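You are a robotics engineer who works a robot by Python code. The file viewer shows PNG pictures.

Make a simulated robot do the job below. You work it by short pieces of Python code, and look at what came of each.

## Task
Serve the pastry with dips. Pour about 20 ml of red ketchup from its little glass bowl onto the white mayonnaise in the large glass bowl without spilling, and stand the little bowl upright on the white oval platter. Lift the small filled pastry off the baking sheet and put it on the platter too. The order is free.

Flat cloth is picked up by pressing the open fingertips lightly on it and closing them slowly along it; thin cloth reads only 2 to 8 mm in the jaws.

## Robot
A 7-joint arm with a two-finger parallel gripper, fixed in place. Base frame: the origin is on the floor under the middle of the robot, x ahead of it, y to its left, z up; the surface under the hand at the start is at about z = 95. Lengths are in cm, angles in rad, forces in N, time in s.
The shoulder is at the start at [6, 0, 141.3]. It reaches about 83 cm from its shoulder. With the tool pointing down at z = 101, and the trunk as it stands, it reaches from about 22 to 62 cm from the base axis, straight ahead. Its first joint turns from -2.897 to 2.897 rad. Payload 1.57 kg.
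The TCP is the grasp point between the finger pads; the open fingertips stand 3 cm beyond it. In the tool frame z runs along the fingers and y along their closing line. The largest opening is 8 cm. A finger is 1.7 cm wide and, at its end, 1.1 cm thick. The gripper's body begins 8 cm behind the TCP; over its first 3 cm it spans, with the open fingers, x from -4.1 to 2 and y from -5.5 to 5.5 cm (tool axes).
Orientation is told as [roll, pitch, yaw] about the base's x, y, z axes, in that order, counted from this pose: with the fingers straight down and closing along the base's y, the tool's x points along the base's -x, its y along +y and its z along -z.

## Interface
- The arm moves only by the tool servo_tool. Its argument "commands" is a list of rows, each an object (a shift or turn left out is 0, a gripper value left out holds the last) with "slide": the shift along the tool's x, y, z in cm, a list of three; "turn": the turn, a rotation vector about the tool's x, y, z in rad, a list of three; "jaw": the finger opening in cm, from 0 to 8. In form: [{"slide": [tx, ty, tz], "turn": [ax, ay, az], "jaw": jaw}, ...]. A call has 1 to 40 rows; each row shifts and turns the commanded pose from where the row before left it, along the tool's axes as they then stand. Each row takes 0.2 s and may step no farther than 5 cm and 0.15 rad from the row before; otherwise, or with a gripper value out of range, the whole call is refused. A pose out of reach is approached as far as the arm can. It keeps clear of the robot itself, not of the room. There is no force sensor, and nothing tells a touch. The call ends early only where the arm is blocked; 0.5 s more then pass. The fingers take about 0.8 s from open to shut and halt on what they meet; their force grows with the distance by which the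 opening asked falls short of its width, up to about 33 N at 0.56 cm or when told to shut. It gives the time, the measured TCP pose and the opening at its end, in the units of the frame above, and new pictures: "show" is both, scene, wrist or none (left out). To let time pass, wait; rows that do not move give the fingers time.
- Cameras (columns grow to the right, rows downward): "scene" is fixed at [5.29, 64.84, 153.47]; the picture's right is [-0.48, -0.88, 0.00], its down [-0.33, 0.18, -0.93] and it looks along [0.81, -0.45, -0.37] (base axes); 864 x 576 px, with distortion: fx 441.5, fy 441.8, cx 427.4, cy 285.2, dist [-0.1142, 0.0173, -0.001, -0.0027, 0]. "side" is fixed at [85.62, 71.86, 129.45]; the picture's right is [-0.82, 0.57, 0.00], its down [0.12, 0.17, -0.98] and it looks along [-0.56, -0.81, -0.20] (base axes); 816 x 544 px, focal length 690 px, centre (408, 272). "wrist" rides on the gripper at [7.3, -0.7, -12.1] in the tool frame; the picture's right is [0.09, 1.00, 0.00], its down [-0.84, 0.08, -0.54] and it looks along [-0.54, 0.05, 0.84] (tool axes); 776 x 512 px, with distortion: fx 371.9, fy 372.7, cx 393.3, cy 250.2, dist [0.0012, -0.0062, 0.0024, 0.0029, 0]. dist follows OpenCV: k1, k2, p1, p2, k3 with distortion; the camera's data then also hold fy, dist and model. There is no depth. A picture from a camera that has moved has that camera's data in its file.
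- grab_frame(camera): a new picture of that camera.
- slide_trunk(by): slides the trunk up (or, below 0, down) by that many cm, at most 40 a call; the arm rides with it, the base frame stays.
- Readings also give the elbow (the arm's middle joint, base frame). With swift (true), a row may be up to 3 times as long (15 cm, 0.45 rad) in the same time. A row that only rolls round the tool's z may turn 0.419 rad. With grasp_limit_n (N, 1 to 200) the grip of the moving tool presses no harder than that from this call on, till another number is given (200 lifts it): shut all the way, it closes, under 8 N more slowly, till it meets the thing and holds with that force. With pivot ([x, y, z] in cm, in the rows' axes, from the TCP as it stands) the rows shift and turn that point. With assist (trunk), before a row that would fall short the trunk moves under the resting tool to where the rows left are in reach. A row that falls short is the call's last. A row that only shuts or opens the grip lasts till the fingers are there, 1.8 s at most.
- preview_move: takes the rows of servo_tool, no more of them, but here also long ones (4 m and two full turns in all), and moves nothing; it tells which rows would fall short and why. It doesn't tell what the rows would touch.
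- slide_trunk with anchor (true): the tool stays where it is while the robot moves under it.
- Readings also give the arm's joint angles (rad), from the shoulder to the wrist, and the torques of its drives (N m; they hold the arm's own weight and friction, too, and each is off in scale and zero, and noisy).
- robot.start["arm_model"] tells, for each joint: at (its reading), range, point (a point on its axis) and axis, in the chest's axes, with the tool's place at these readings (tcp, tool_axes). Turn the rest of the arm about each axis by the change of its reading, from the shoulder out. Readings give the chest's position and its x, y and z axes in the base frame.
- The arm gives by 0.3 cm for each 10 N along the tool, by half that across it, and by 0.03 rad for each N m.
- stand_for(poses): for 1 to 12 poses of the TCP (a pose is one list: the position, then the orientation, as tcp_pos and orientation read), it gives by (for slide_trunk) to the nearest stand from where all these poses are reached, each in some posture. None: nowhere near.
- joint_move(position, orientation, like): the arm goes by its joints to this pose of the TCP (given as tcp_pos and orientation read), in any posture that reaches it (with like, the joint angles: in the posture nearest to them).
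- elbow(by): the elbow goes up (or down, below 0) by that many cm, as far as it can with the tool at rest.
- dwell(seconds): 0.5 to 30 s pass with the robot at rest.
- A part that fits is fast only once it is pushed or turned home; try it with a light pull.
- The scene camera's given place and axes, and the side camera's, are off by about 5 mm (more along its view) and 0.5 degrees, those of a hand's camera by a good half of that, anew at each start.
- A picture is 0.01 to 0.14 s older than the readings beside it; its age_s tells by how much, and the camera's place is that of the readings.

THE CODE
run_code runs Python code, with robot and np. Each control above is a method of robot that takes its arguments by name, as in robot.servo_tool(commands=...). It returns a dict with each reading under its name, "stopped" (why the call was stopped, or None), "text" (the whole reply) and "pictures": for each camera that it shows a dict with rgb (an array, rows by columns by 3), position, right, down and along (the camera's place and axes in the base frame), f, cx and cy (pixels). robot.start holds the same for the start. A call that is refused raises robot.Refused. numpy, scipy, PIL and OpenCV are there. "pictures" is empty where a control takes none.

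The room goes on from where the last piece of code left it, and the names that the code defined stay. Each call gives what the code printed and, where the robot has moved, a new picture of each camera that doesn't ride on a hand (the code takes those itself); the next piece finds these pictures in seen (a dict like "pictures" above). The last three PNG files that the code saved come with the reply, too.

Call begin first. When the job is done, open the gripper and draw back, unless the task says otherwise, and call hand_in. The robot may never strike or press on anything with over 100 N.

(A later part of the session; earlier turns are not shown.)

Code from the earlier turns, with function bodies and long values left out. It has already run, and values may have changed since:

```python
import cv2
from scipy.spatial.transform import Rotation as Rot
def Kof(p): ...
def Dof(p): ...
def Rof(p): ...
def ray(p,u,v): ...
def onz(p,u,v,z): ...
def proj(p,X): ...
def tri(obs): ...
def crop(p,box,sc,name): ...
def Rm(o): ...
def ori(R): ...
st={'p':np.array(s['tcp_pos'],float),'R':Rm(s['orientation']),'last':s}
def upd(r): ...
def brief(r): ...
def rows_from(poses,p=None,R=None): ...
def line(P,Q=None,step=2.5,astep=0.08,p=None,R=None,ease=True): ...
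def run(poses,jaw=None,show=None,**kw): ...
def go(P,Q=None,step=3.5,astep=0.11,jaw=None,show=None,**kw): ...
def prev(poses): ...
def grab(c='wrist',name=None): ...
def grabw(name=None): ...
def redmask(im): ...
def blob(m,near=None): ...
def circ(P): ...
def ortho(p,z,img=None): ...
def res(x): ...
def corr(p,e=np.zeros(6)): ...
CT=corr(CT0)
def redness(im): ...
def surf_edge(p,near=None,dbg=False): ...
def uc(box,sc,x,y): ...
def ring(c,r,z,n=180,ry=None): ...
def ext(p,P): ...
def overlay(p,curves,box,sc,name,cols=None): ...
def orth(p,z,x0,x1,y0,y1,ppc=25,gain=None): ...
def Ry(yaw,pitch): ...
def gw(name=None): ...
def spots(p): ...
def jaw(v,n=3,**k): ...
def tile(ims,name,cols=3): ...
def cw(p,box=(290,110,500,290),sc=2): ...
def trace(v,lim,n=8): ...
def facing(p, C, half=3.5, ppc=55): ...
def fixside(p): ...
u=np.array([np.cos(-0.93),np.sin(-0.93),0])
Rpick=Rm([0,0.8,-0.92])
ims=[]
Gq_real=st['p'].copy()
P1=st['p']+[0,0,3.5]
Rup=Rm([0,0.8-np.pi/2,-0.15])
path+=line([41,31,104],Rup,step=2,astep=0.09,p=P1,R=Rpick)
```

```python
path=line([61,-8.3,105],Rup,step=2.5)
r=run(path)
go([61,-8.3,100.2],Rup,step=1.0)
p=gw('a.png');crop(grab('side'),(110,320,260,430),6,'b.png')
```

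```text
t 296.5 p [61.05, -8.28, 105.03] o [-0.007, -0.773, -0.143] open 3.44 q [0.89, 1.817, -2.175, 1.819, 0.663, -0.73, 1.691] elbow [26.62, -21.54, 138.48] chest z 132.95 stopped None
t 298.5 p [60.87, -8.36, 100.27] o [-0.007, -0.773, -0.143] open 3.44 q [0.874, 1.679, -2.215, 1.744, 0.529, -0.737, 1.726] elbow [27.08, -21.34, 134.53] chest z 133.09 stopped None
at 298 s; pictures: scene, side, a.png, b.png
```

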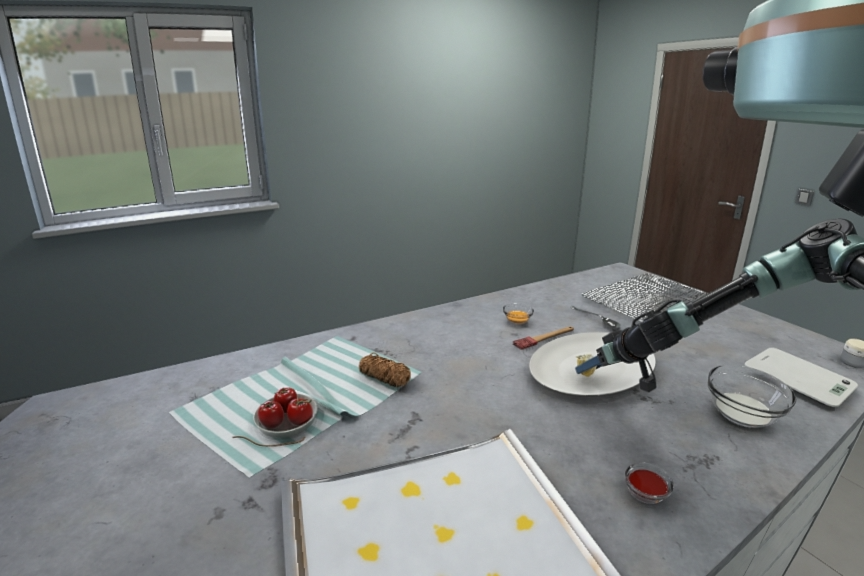

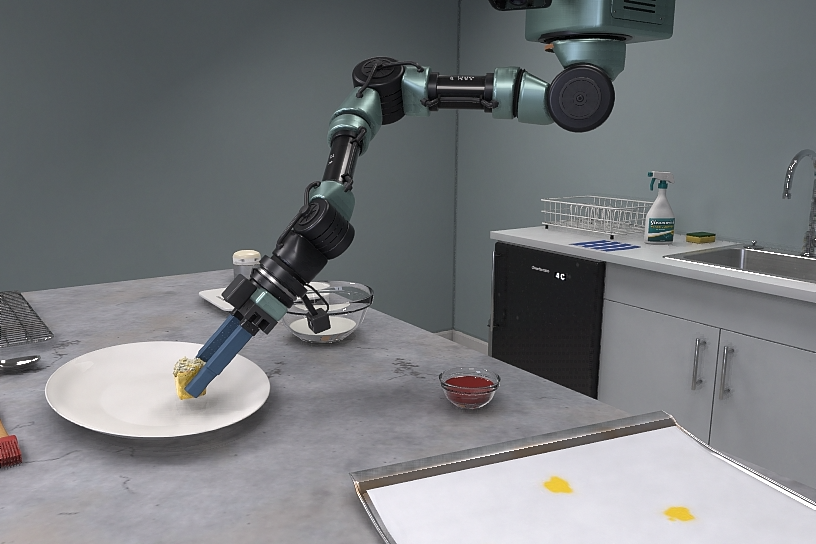

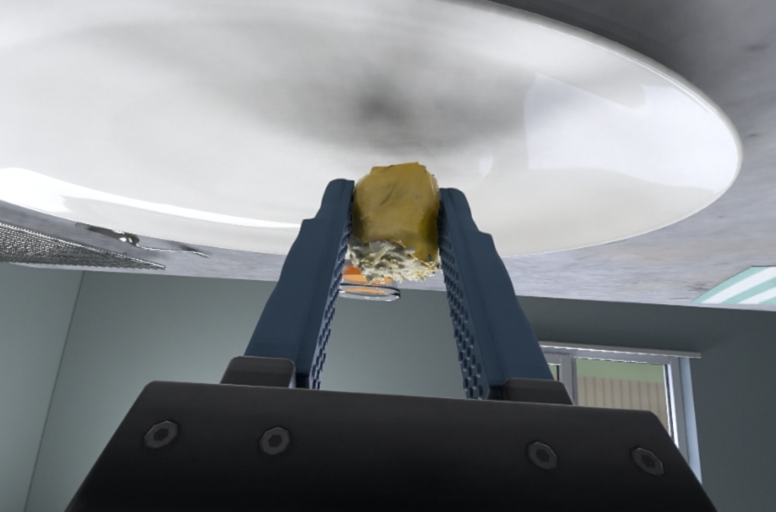

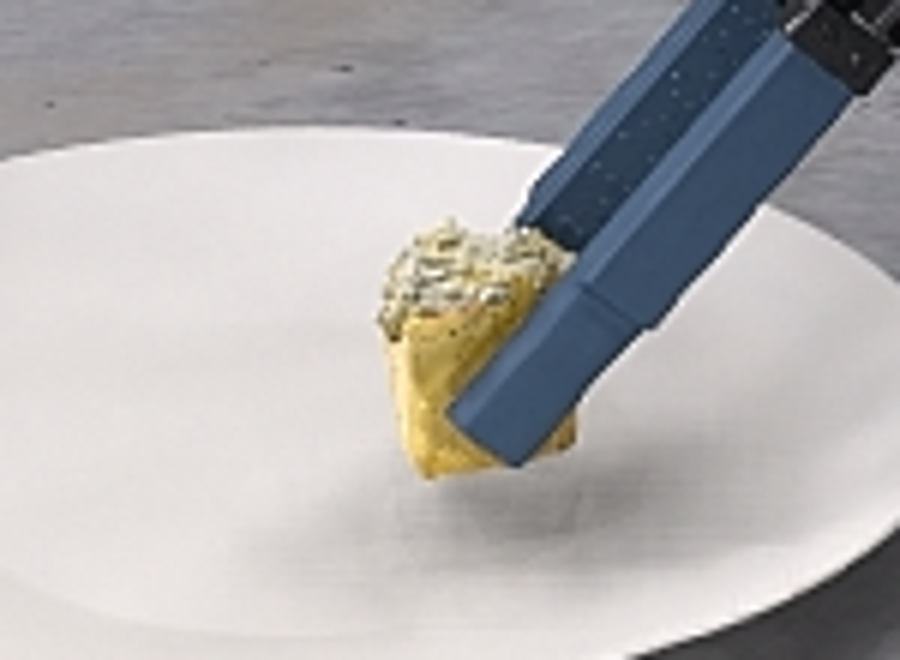

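```python
ims=[cw(gw())];sd=[facing(fixside(grab('side')),[62.4,-8.55,97.9],3.5,50)]
for z in (99.7,99.4,99.15):
    go([61,-8.3,z],Rup,step=0.4);ims.append(cw(gw()));sd.append(facing(fixside(grab('side')),[62.4,-8.55,97.9],3.5,50))
tile(ims,'a.png',2);tile(sd,'b.png',2)
```

```text
t 299.3 p [61.06, -8.25, 99.63] o [0.008, -0.766, -0.155] open 3.44 q [0.862, 1.663, -2.231, 1.716, 0.52, -0.714, 1.74] elbow [27.31, -20.96, 134.55] chest z 133.47 stopped None
t 299.8 p [61.06, -8.27, 99.41] o [0.005, -0.774, -0.16] open 3.44 q [0.864, 1.649, -2.227, 1.717, 0.497, -0.733, 1.752] elbow [27.15, -21.25, 133.78] chest z 133.47 stopped None
t 300.5 p [60.88, -8.22, 99.21] o [-0.007, -0.772, -0.146] open 3.44 q [0.86, 1.646, -2.234, 1.714, 0.496, -0.73, 1.744] elbow [27.27, -21.23, 134.04] chest z 133.47 stopped None
at 301 s; pictures: scene, side, a.png, b.png
```

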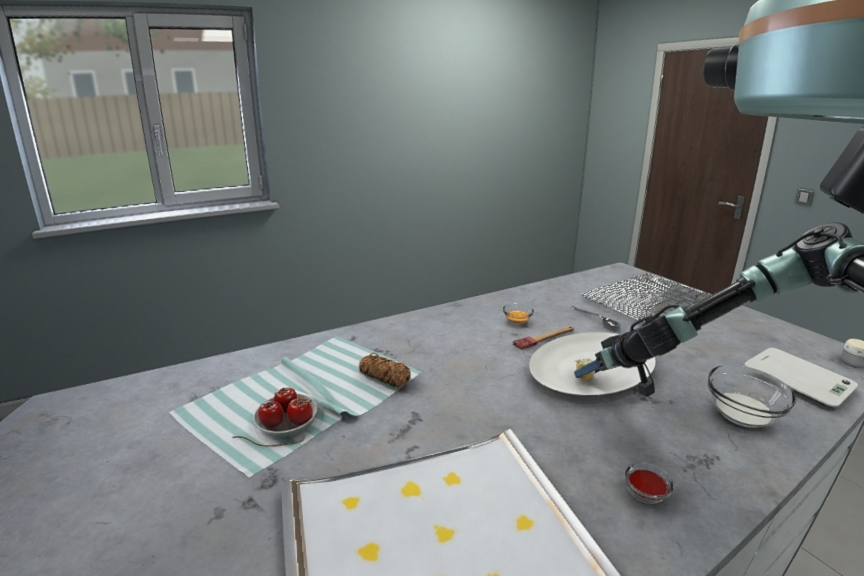

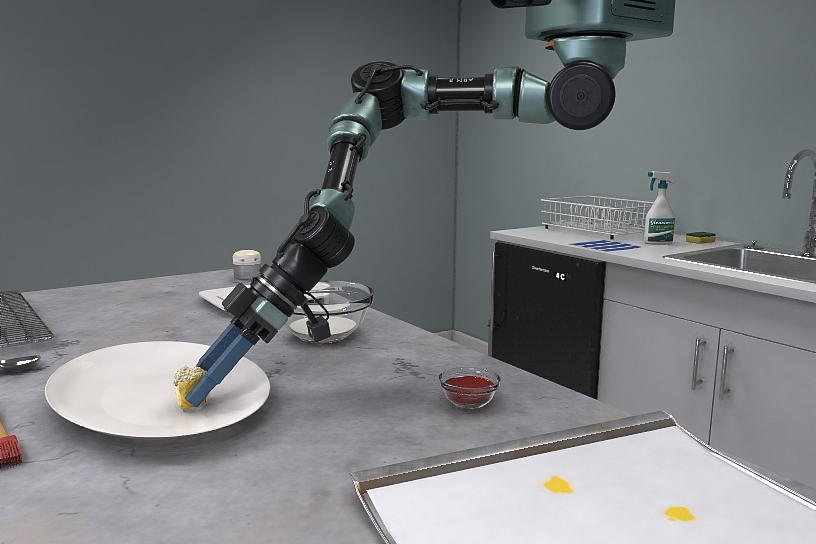

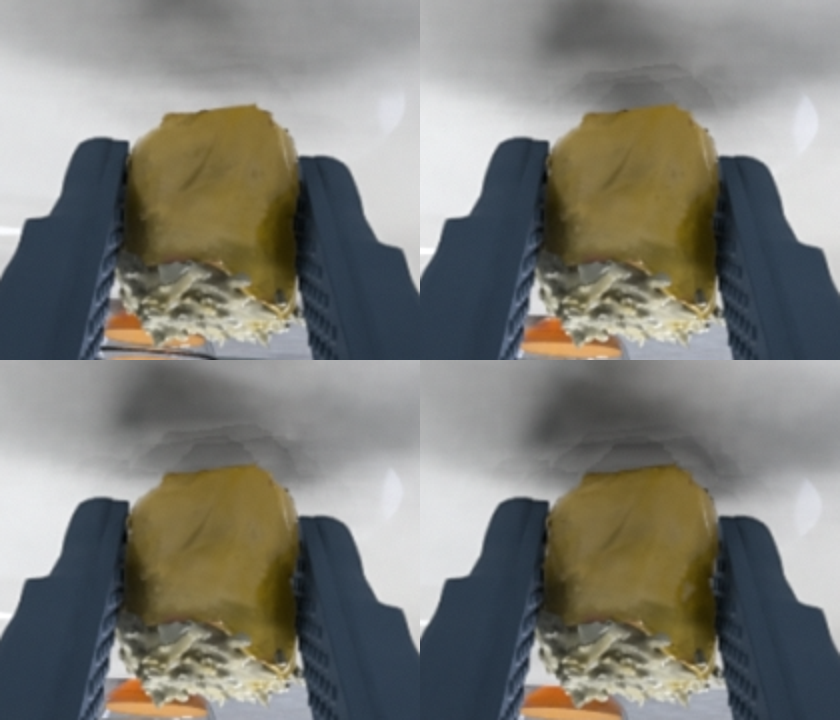

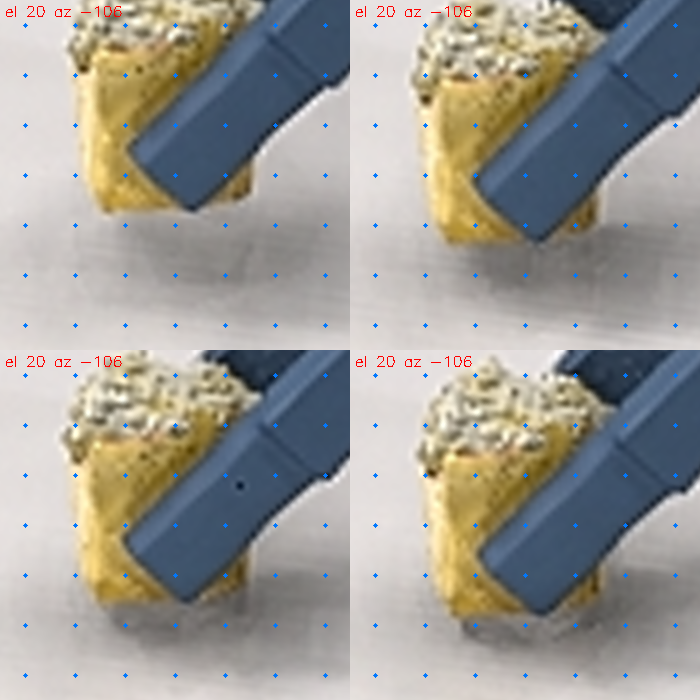

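```python
def shift(pa,pb,box):
    g=lambda p:cv2.cvtColor(p['rgb'][box[1]:box[3],box[0]:box[2]],cv2.COLOR_RGB2GRAY).astype(np.float32)
    a,b=g(pa),g(pb);a-=cv2.GaussianBlur(a,(0,0),5);b-=cv2.GaussianBlur(b,(0,0),5)
    w=np.eye(2,3,dtype=np.float32)
    try: cc,w=cv2.findTransformECC(a,b,w,cv2.MOTION_TRANSLATION)
    except Exception as e: return None
    return np.round(w[:,2],2),round(cc,3)
def down(d):
    r=upd(robot.servo_tool(commands=[{'slide':[float(x) for x in st['R'].T@np.array([0,0,-d])]},{}]));return r
pa=gw();ims=[];sd=[]
for i in range(3):
    down(0.2);p=gw();s1=shift(pa,p,(365,235,430,285));s2=shift(pa,p,(365,155,435,185));print(st['p'],s1,s2)
    ims.append(cw(p));sd.append(facing(fixside(grab('side')),[62.4,-8.55,97.4],3.5,50))
    if s1 is not None and abs(s1[0][1])>0.5: break
tile(ims,'a.png',3);tile(sd,'b.png',3)
```

```text
[61.02 -8.26 98.87] (array([0.23, 0.04], dtype=float32), 0.994) (array([-0.21,  0.53], dtype=float32), 0.914)
[60.97 -8.36 98.8 ] (array([0.13, 0.03], dtype=float32), 0.989) (array([-0.82,  1.09], dtype=float32), 0.814)
[60.96 -8.36 98.63] (array([-0.08,  0.75], dtype=float32), 0.965) None
at 302 s; pictures: scene, side, a.png, b.png
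```

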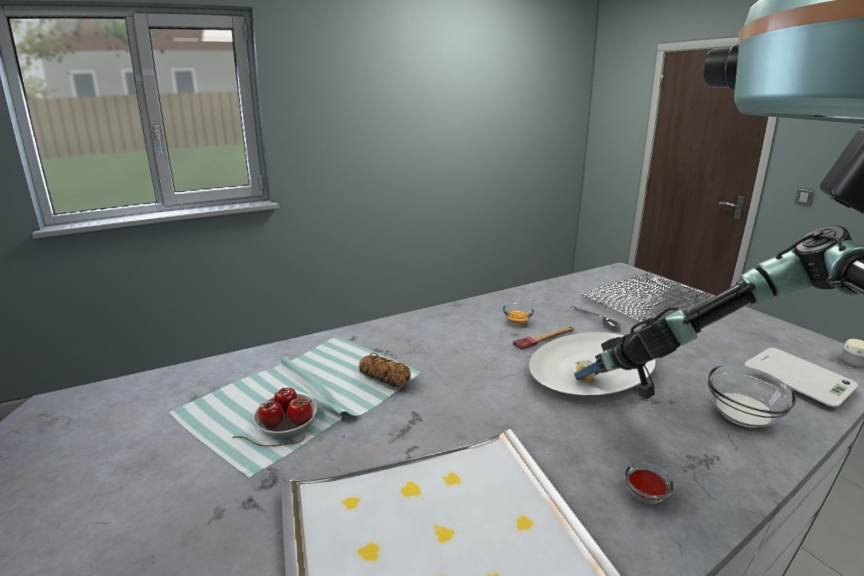

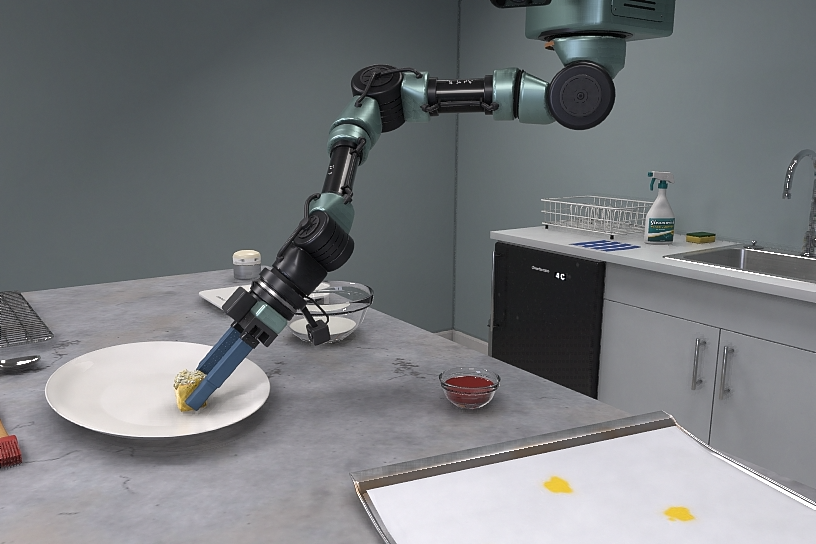

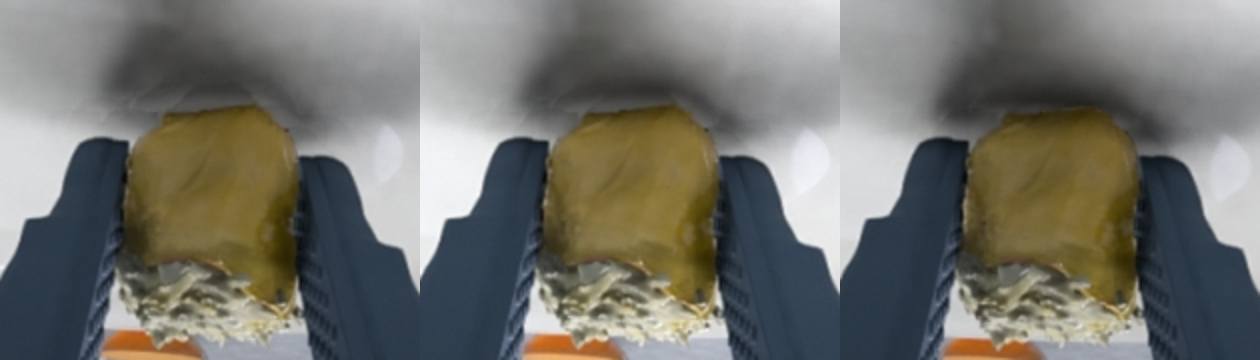

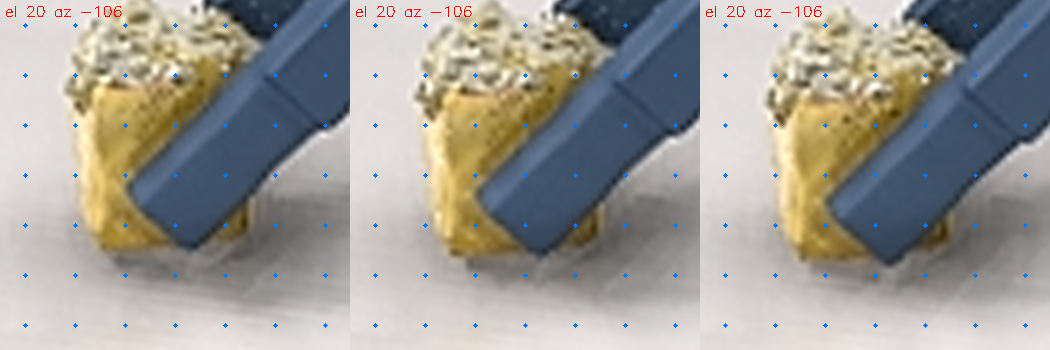

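```python
ims=[]
r=upd(robot.servo_tool(commands=[{'jaw':3.85},{},{}]));ims.append(cw(gw()))
r=upd(robot.servo_tool(commands=[{'jaw':4.4},{},{}]));ims.append(cw(gw()))
r=upd(robot.servo_tool(commands=[{'jaw':5.6,'slide':[float(x) for x in st['R'].T@np.array([0,0,0.2])]},{},{}]));ims.append(cw(gw()))
go(st['p']-5*st['R'][:,2]+[0,0,1.5],None,step=1.5);upd(robot.dwell(seconds=0.5));p1=gw()
go([61,-8.3,106],Rm([0,-0.1,-0.15]));upd(robot.dwell(seconds=0.5));p2=gw('c.png')
tile(ims,'a.png',3)
tile([facing(q,[62.5,-8.6,97.5]) for q in [p1,p2,fixside(grab('side'))]],'b.png',3)
```

```text
t 306.9 p [57.58, -7.79, 103.89] o [-0.007, -0.772, -0.146] open 5.62 q [0.956, 1.799, -2.175, 1.951, 0.557, -0.805, 1.766] elbow [24.99, -22.87, 137.8] chest z 132.77 stopped None
t 309.7 p [60.97, -8.15, 106.06] o [0.0, -0.095, -0.148] open 5.62 q [0.681, 1.714, -1.962, 1.154, 1.819, -1.197, 0.565] elbow [30.61, -16.58, 136.12] chest z 133.05 stopped None
at 310 s; pictures: scene, side, c.png, a.png, b.png
```

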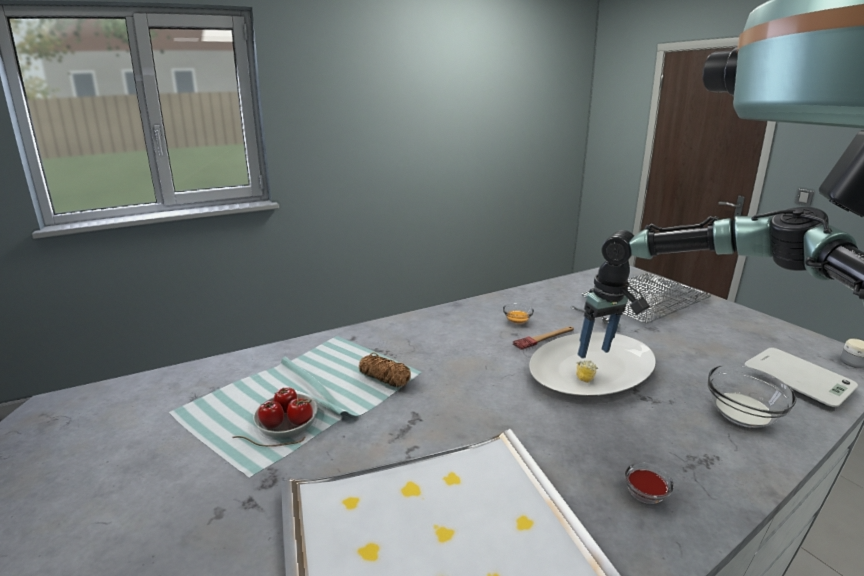

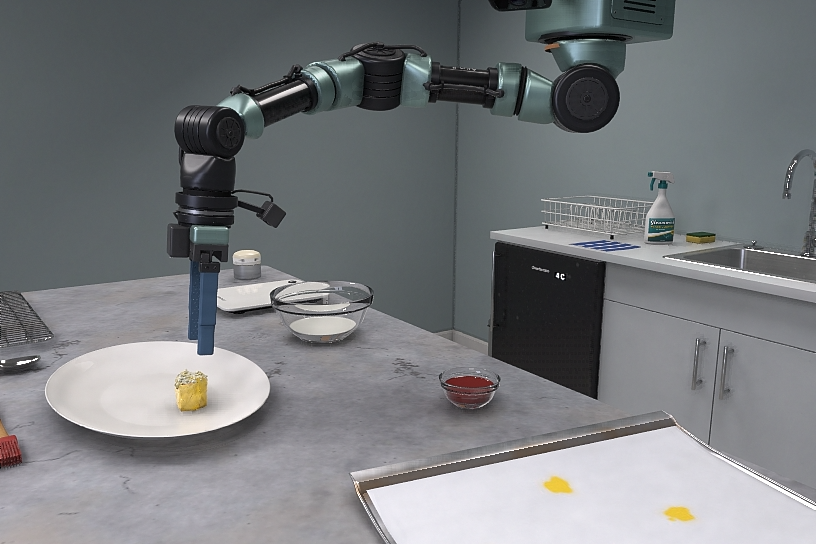

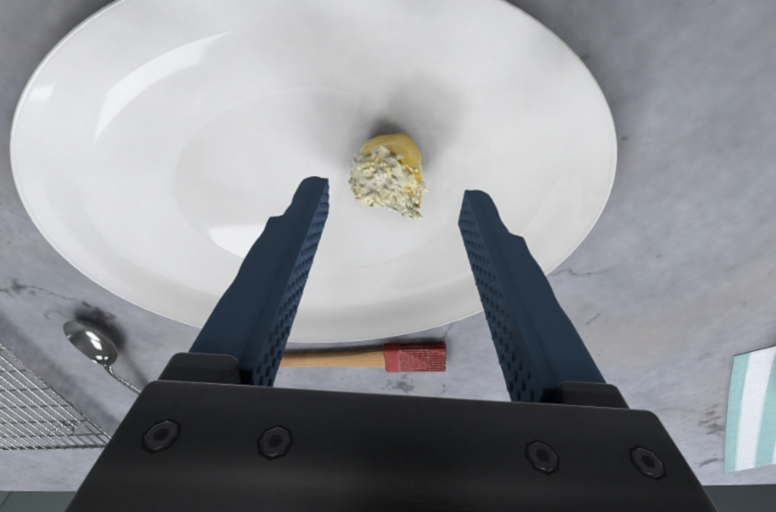

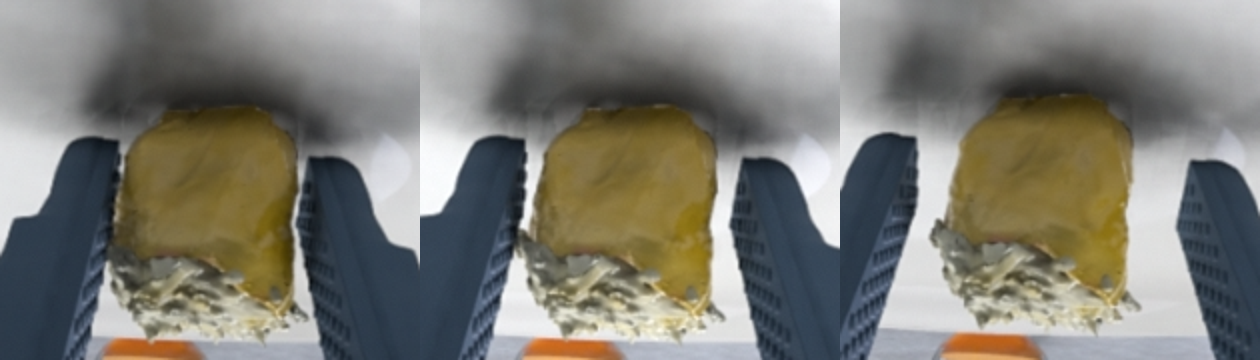

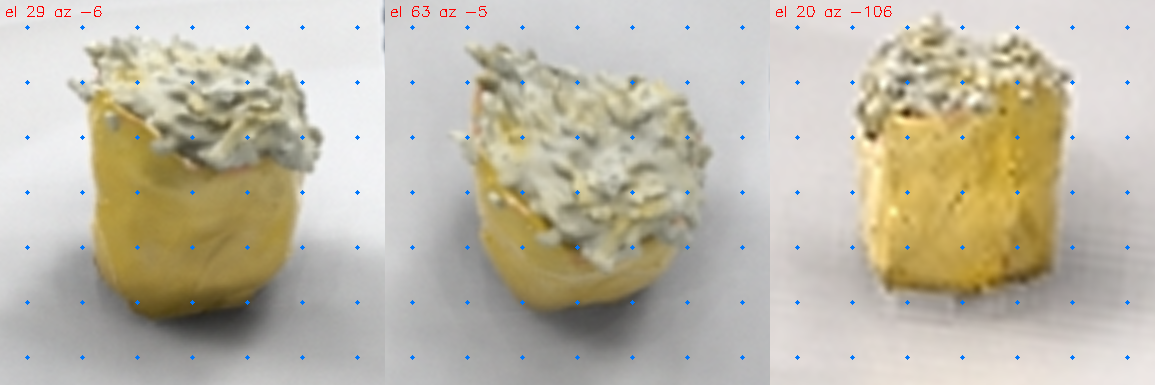

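```python
go([52,-2,112],Rm([0,-0.2,0]),jaw=8.0,grasp_limit_n=200)
r=upd(robot.slide_trunk(by=11,anchor=True));brief(r)
Rg=Rm([0,-0.2,0])
go([31.5,8.5,106],Rg);upd(robot.dwell(seconds=0.5));Wb1=gw('a.png')
e=surf_edge(Wb1,near=np.array([395,170]));print(circ(np.array([onz(Wb1,a,b,97.78) for a,b in e])))
overlay(Wb1,[ring((32.94,8.5),3.1,97.78),ring((32.94,8.5),3.85,98.75)],(310,90,480,260),5,'b.png')
```

```text
t 311.8 p [51.86, -2.12, 111.95] o [0.002, -0.2, -0.001] open 8.02 q [0.923, 1.902, -1.82, 1.82, 1.684, -1.122, 0.873] elbow [25.75, -21.19, 142.25] chest z 133.32 stopped None
t 314.0 p [51.88, -2.11, 111.92] o [0.002, -0.198, -0.001] open 8.02 q [0.852, 1.707, -2.012, 1.761, 1.45, -0.988, 0.955] elbow [27.53, -20.74, 147.28] chest z 144.26 stopped None
t 316.5 p [31.59, 8.26, 105.96] o [0.002, -0.2, -0.001] open 8.02 q [0.763, 1.522, -2.215, 2.384, 0.829, -1.225, 1.822] elbow [29.22, -19.04, 140.4] chest z 143.97 stopped None
(array([32.98,  8.46,  3.08]), np.float64(0.031018143813333232))
at 317 s; pictures: scene, side, a.png, b.png
```

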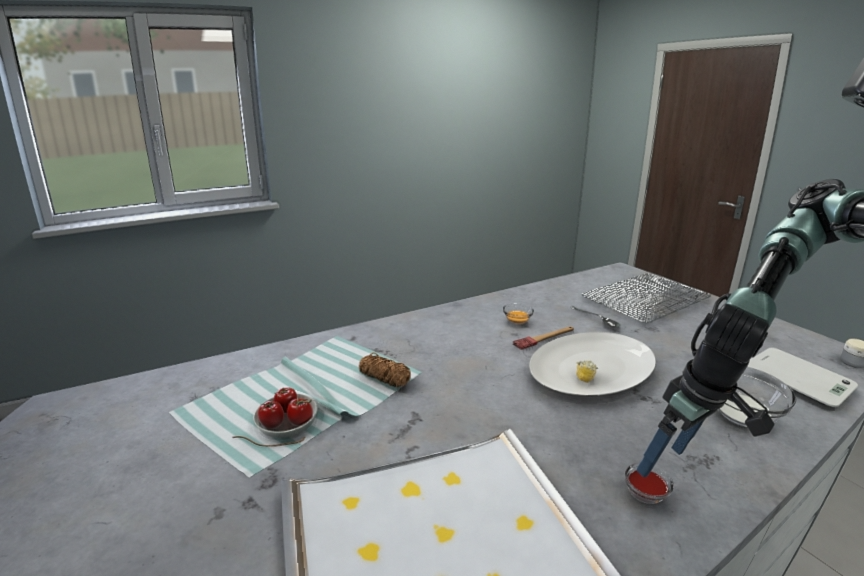

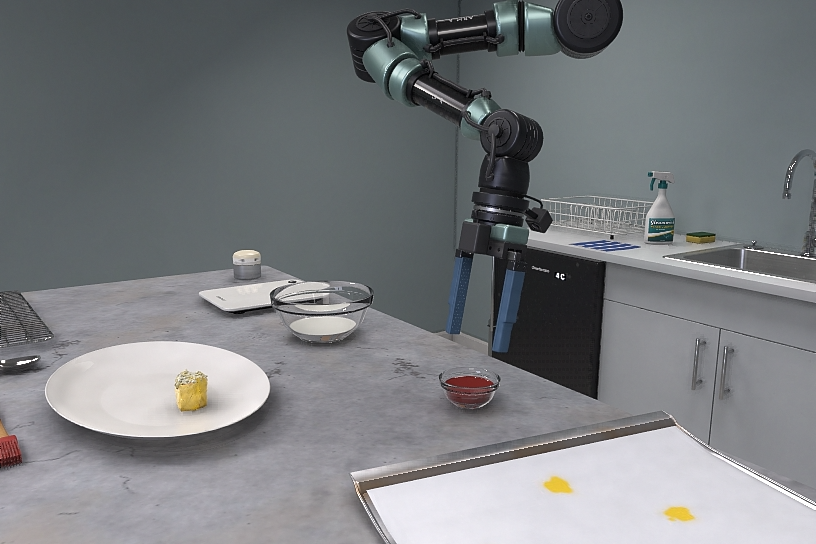

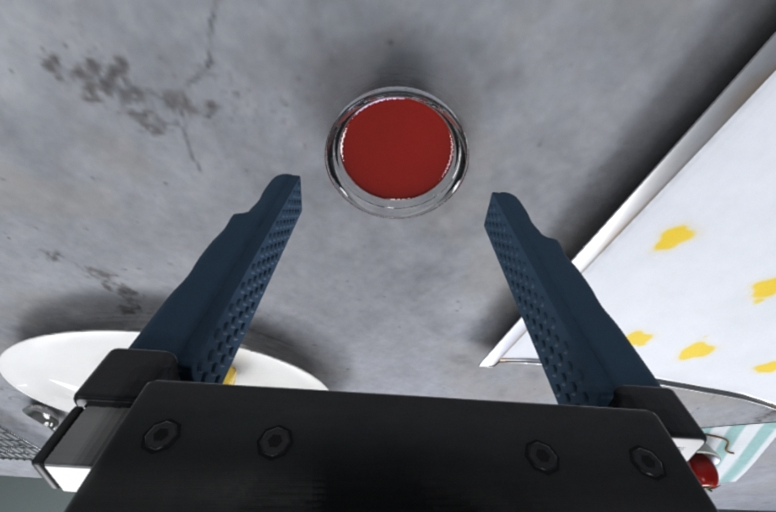

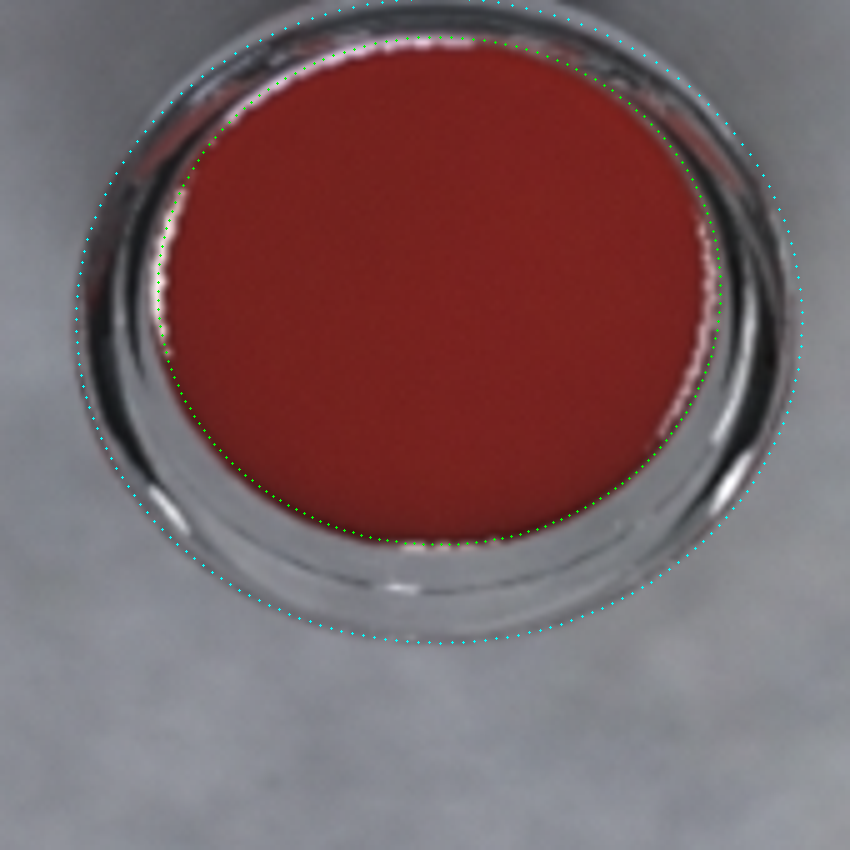

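```python
Cb=np.array([32.96,8.48,98.7]);Gb=Cb-1.0*Rg[:,2]
go(Gb+[-3.2,0,4.5],Rg,step=1.5)
go(Gb+[-3.2,0,0],Rg,step=1.0);upd(robot.dwell(seconds=0.5));Wb2=gw('a.png')
def bowl_in_tool(p,zs=97.78):
    e=surf_edge(p,near=np.array([395,200]));c,m=circ(np.array([onz(p,a,b,zs) for a,b in e]))
    X=np.array([c[0],c[1],98.7]);cam=Rof(p)@(X-p['position']);return c,Rof(CT).T@cam+CT['position']
print(bowl_in_tool(Wb2))
```

```text
t 317.9 p [29.69, 8.72, 104.07] o [-0.001, -0.209, -0.002] open 8.02 q [0.735, 1.463, -2.295, 2.393, 0.717, -1.253, 1.901] elbow [29.39, -18.42, 138.69] chest z 144.14 stopped None
t 319.6 p [29.55, 8.42, 99.67] o [-0.001, -0.192, 0.005] open 8.02 q [0.733, 1.375, -2.386, 2.279, 0.63, -1.192, 1.874] elbow [28.84, -17.78, 136.23] chest z 144.13 stopped None
(array([32.95,  8.53,  2.98]), array([-3.32,  0.13,  1.75]))
at 320 s; pictures: scene, side, a.png
```

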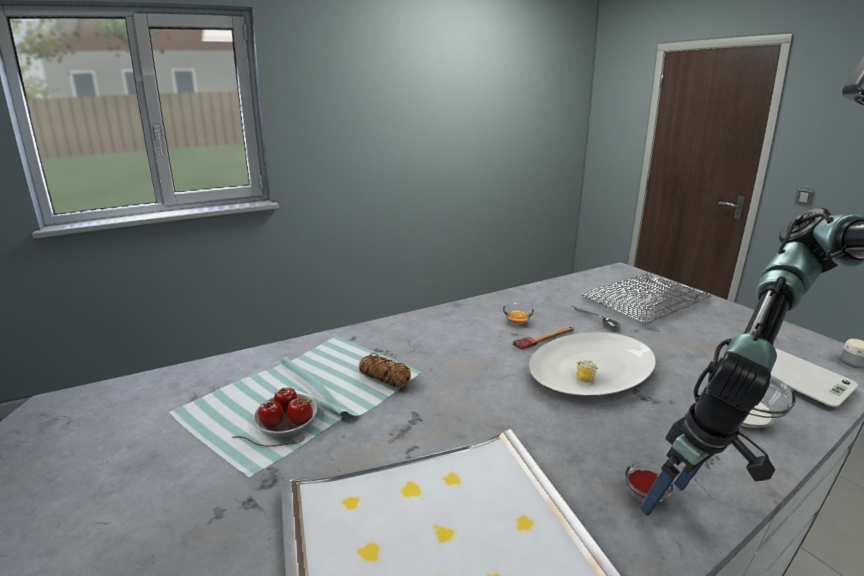

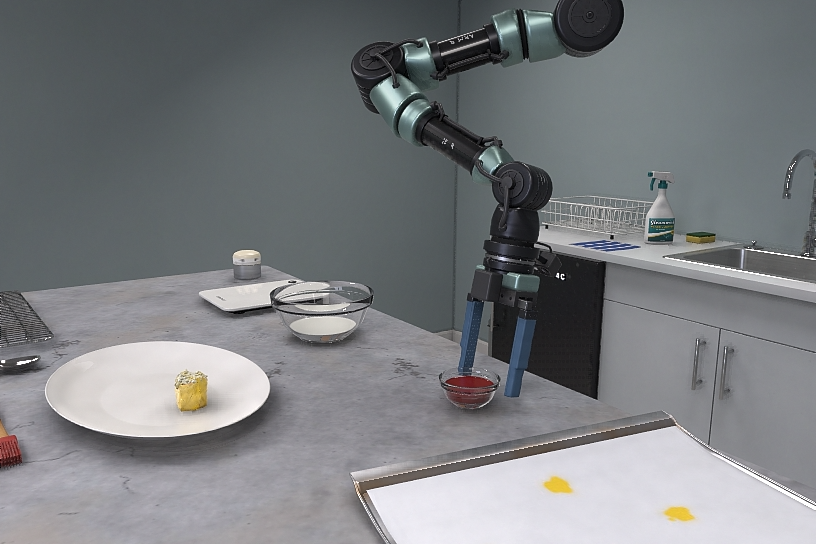

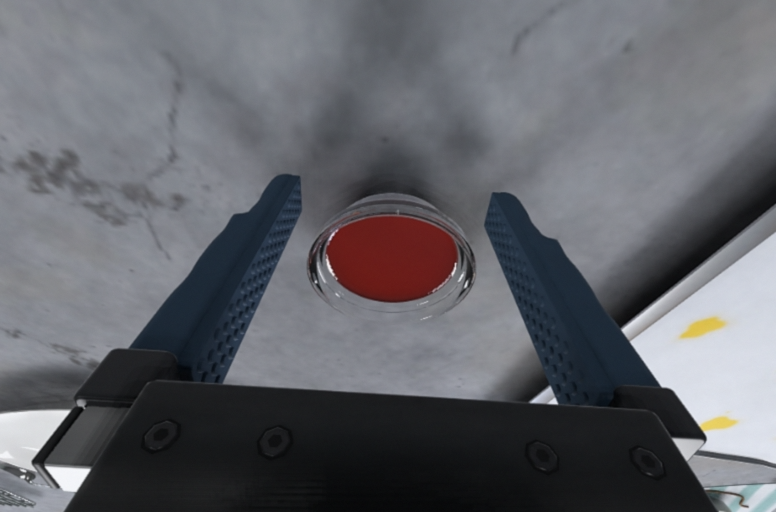

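```python
def wshift(v,n=1):
    v=st['R'].T@np.array(v,float)/n
    r=upd(robot.servo_tool(commands=[{'slide':[float(x) for x in v]}]*n+[{}]));return r
ims=[]
wshift([1.2,0.08,0],3);p=gw();c,t=bowl_in_tool(p);print(st['p'],c,t);ims.append(cw(p,(260,110,530,330),2))
wshift([0.8,np.clip(t[1]-0.03,-.1,.1),0],3);p=gw();c,t=bowl_in_tool(p);print(st['p'],c,t);ims.append(cw(p,(260,110,530,330),2))
wshift([0.6,np.clip(t[1]-0.03,-.1,.1),0],3);p=gw();c,t=bowl_in_tool(p);print(st['p'],c,t);ims.append(cw(p,(260,110,530,330),2))
wshift([float(np.clip(-t[0]/0.98,0,0.9)),np.clip(t[1]-0.03,-.1,.1),0],3);p=gw();c,t=bowl_in_tool(p);print(st['p'],c,t);ims.append(cw(p,(260,110,530,330),2))
tile(ims,'a.png',2);crop(grab('side'),(410,330,540,430),7,'b.png')
```

```text
[30.8   8.53 99.77] [33.14  8.54  3.02] [-2.06  0.05  1.53]
[31.46  8.46 99.7 ] [32.82  8.48  3.05] [-1.36  0.07  1.42]
[32.28  8.5  99.72] [32.91  8.57  3.04] [-0.66 -0.03  1.14]
[32.73  8.54 99.73] [32.87  8.58  3.09] [0.02 0.01 1.19]
at 324 s; pictures: scene, side, a.png, b.png
```

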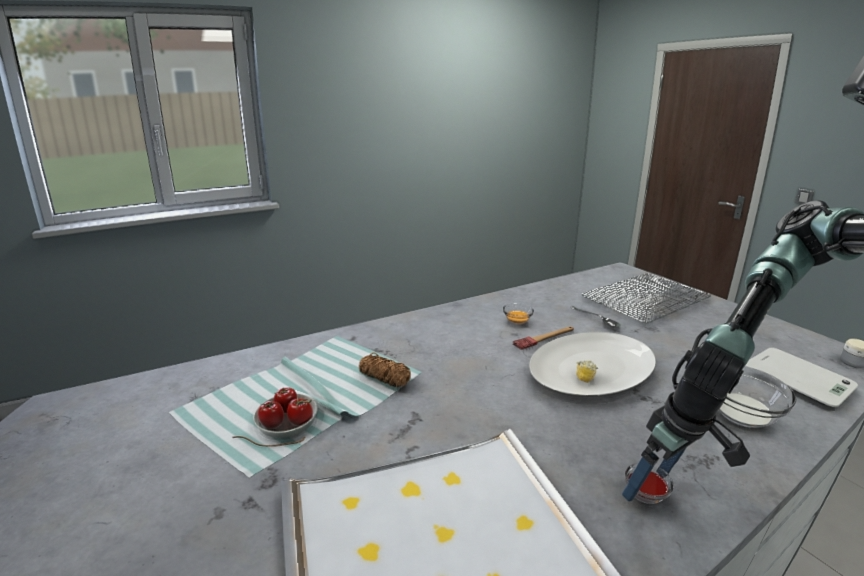

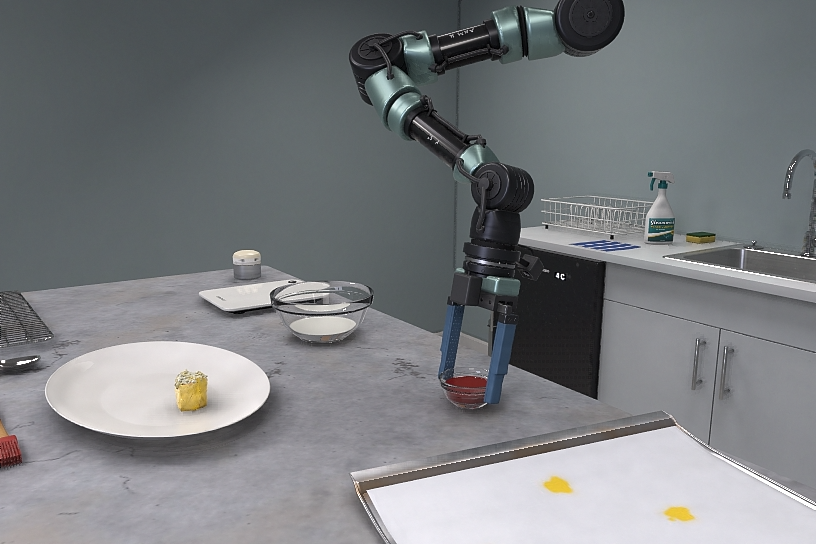

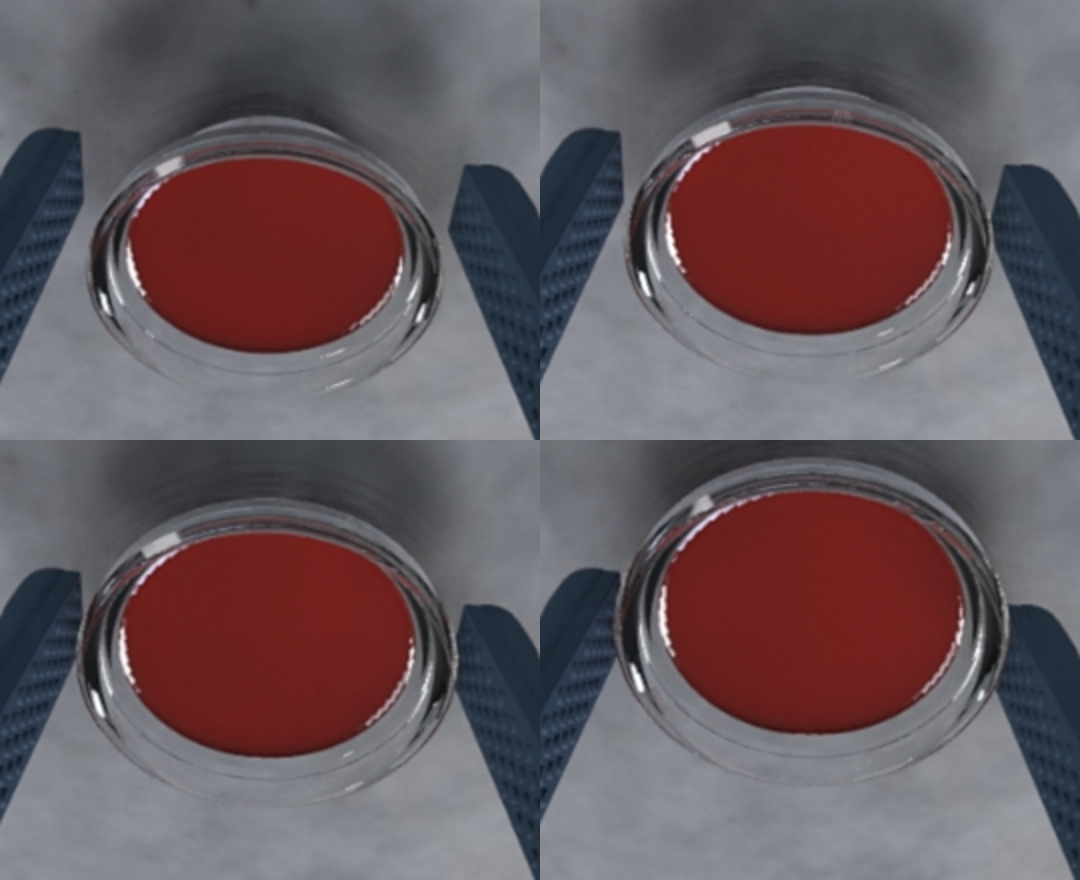

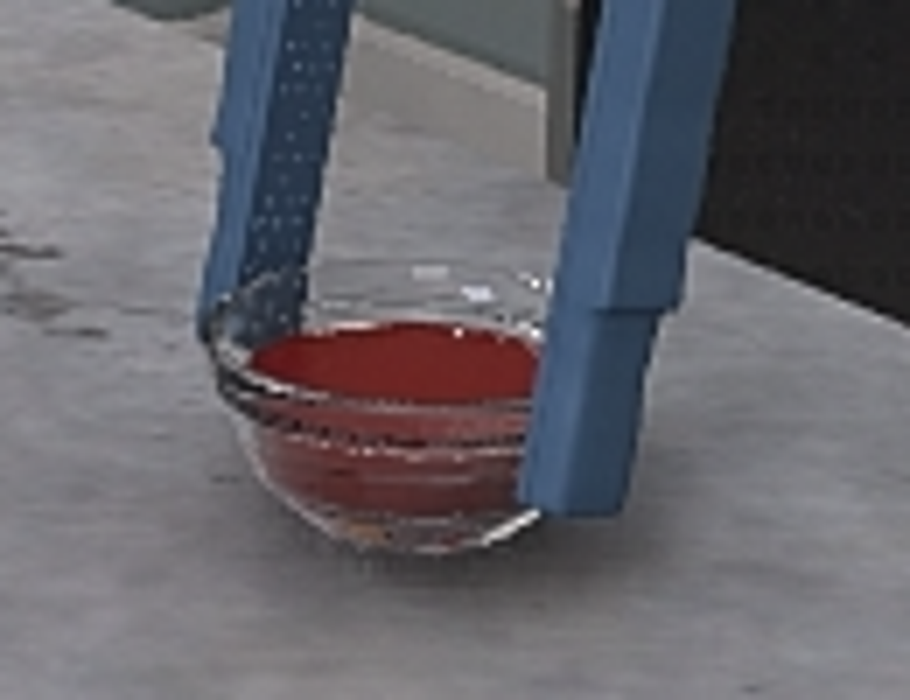

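```python
BB=(260,90,530,320)
ims=[];Wg0=gw()
r=upd(robot.servo_tool(commands=[{'jaw':0},{},{}],grasp_limit_n=6));brief(r);ims.append(cw(gw(),BB))
r=upd(robot.servo_tool(commands=[{'jaw':0},{},{}],grasp_limit_n=16));brief(r);upd(robot.dwell(seconds=0.5));Wg1=gw();ims.append(cw(Wg1,BB))
Gb_real=st['p'].copy();Rb_real=st['R'].copy()
go(st['p']+[0,0,1.2],None,step=0.4);upd(robot.dwell(seconds=1));Wg2=gw();ims.append(cw(Wg2,BB))
tile([cw(Wg0,BB)]+ims,'a.png',2);crop(grab('side'),(410,330,540,430),7,'b.png')
```

```text
t 325.4 p [32.73, 8.53, 99.73] o [0.0, -0.192, 0.003] open 7.59 q [0.71, 1.407, -2.334, 2.19, 0.719, -1.126, 1.798] elbow [29.42, -17.39, 137.21] chest z 144.19 stopped None
t 326.1 p [32.73, 8.53, 99.73] o [0.0, -0.192, 0.003] open 7.54 q [0.71, 1.407, -2.334, 2.19, 0.721, -1.126, 1.798] elbow [29.42, -17.39, 137.21] chest z 144.19 stopped None
t 328.1 p [32.78, 8.64, 100.99] o [0.0, -0.192, 0.003] open 7.54 q [0.717, 1.428, -2.311, 2.224, 0.744, -1.145, 1.798] elbow [29.61, -17.64, 137.8] chest z 144.19 stopped None
at 329 s; pictures: scene, side, a.png, b.png
```

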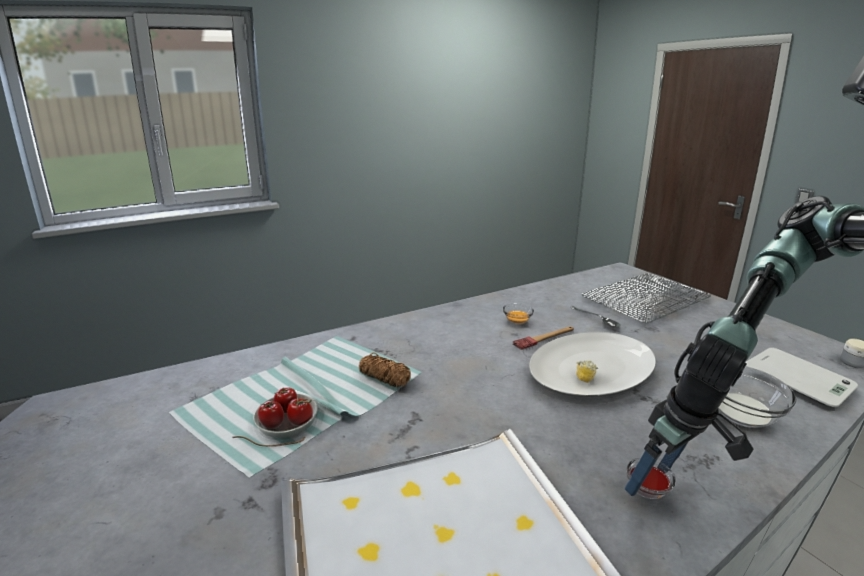

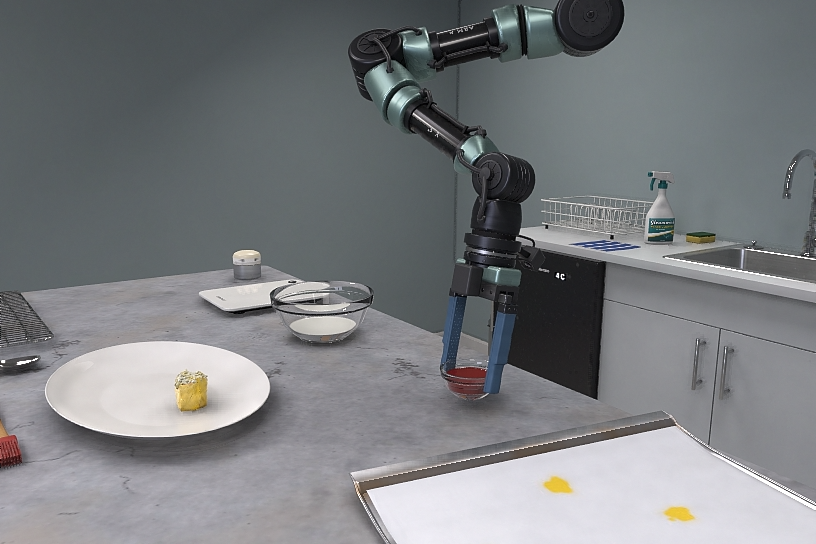

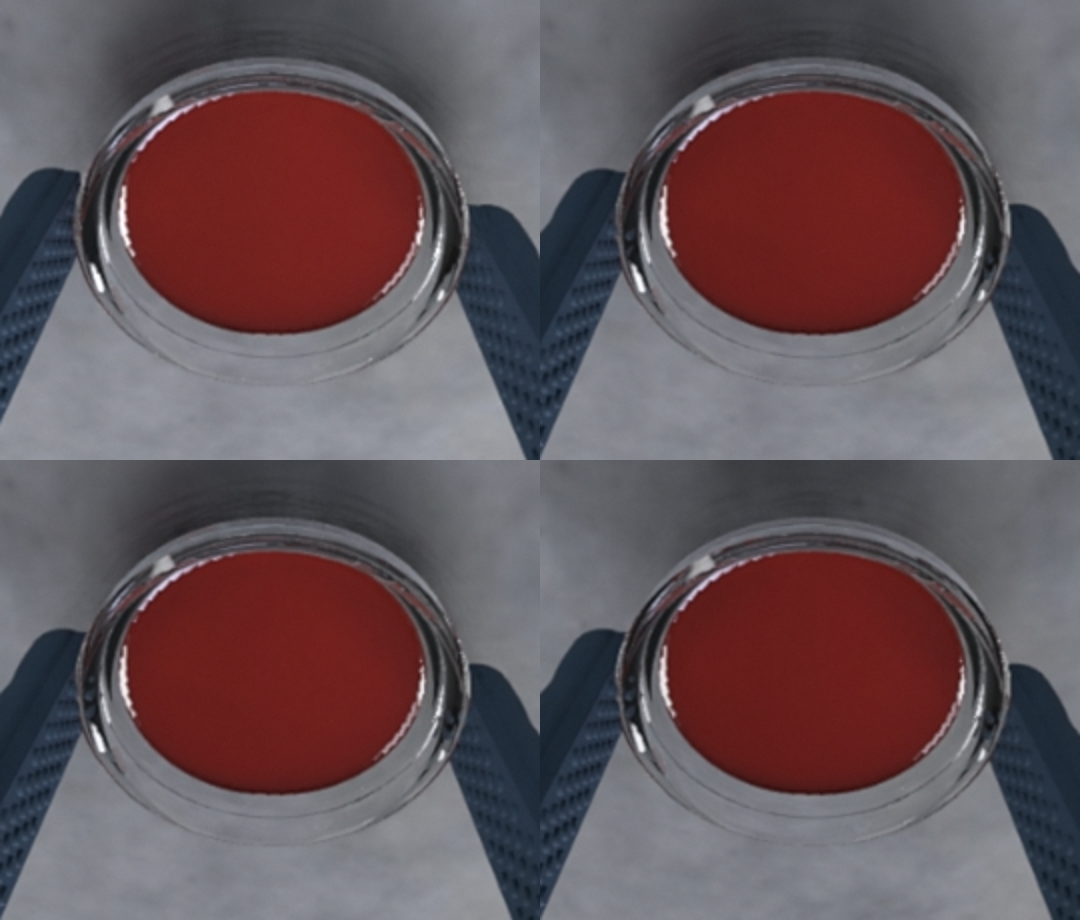

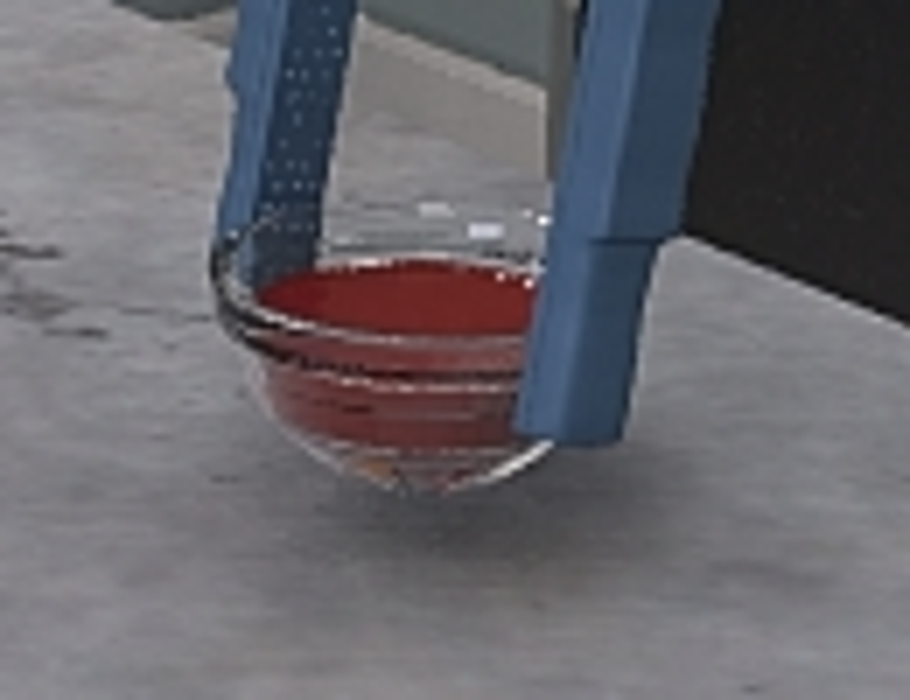

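```python
cfit,tB=bowl_in_tool(Wg1);print(cfit,tB)
CB=dict(Wg1);CB['position']=Wg1['position']-np.array([cfit[0],cfit[1],98.7])   # camera in bowl frame (origin: rim centre)
RBT=Rof(CT).T@Rof(CB)      # bowl axes in the tool frame
print(RBT,Rb_real.T)
tB=np.array([0.03,0.03,1.08])
LIP=np.array([-3.75,0,0.05])
def pose_for(lip,tilt,yaw=0.):
    RB=Rot.from_euler('xyz',[0,-tilt,yaw]).as_matrix();RT=RB@RBT.T
    return np.array(lip)-RB@LIP-RT@tB,RT
LP=np.array([33.8,-27.4,104.3])
for t in (0,0.5,1.0): 
    a,b=pose_for(LP,t);print(t,a,ori(b))
a0,b0=pose_for(LP,0)
prev([(np.array([35,8.5,111]),b0),(a0+[0,0,6],b0),(a0,b0)]+[pose_for(LP,t) for t in (0.3,0.6,0.9,1.1)])
```

```text
[32.87  8.57  3.09] [0.01 0.03 1.19]
[[-0.98 -0.01 -0.19]
 [-0.01  1.   -0.  ]
 [ 0.19 -0.   -0.98]] [[-0.98 -0.   -0.19]
 [-0.    1.    0.  ]
 [ 0.19  0.   -0.98]]
0 [ 37.37 -27.43 105.32] [-0.   -0.19  0.01]
0.5 [ 36.45 -27.43 106.9 ] [-0.   -0.69  0.01]
1.0 [ 34.87 -27.43 107.85] [-0.01 -1.19  0.01]
every row is in reach
at 329 s; pictures: scene, side
```

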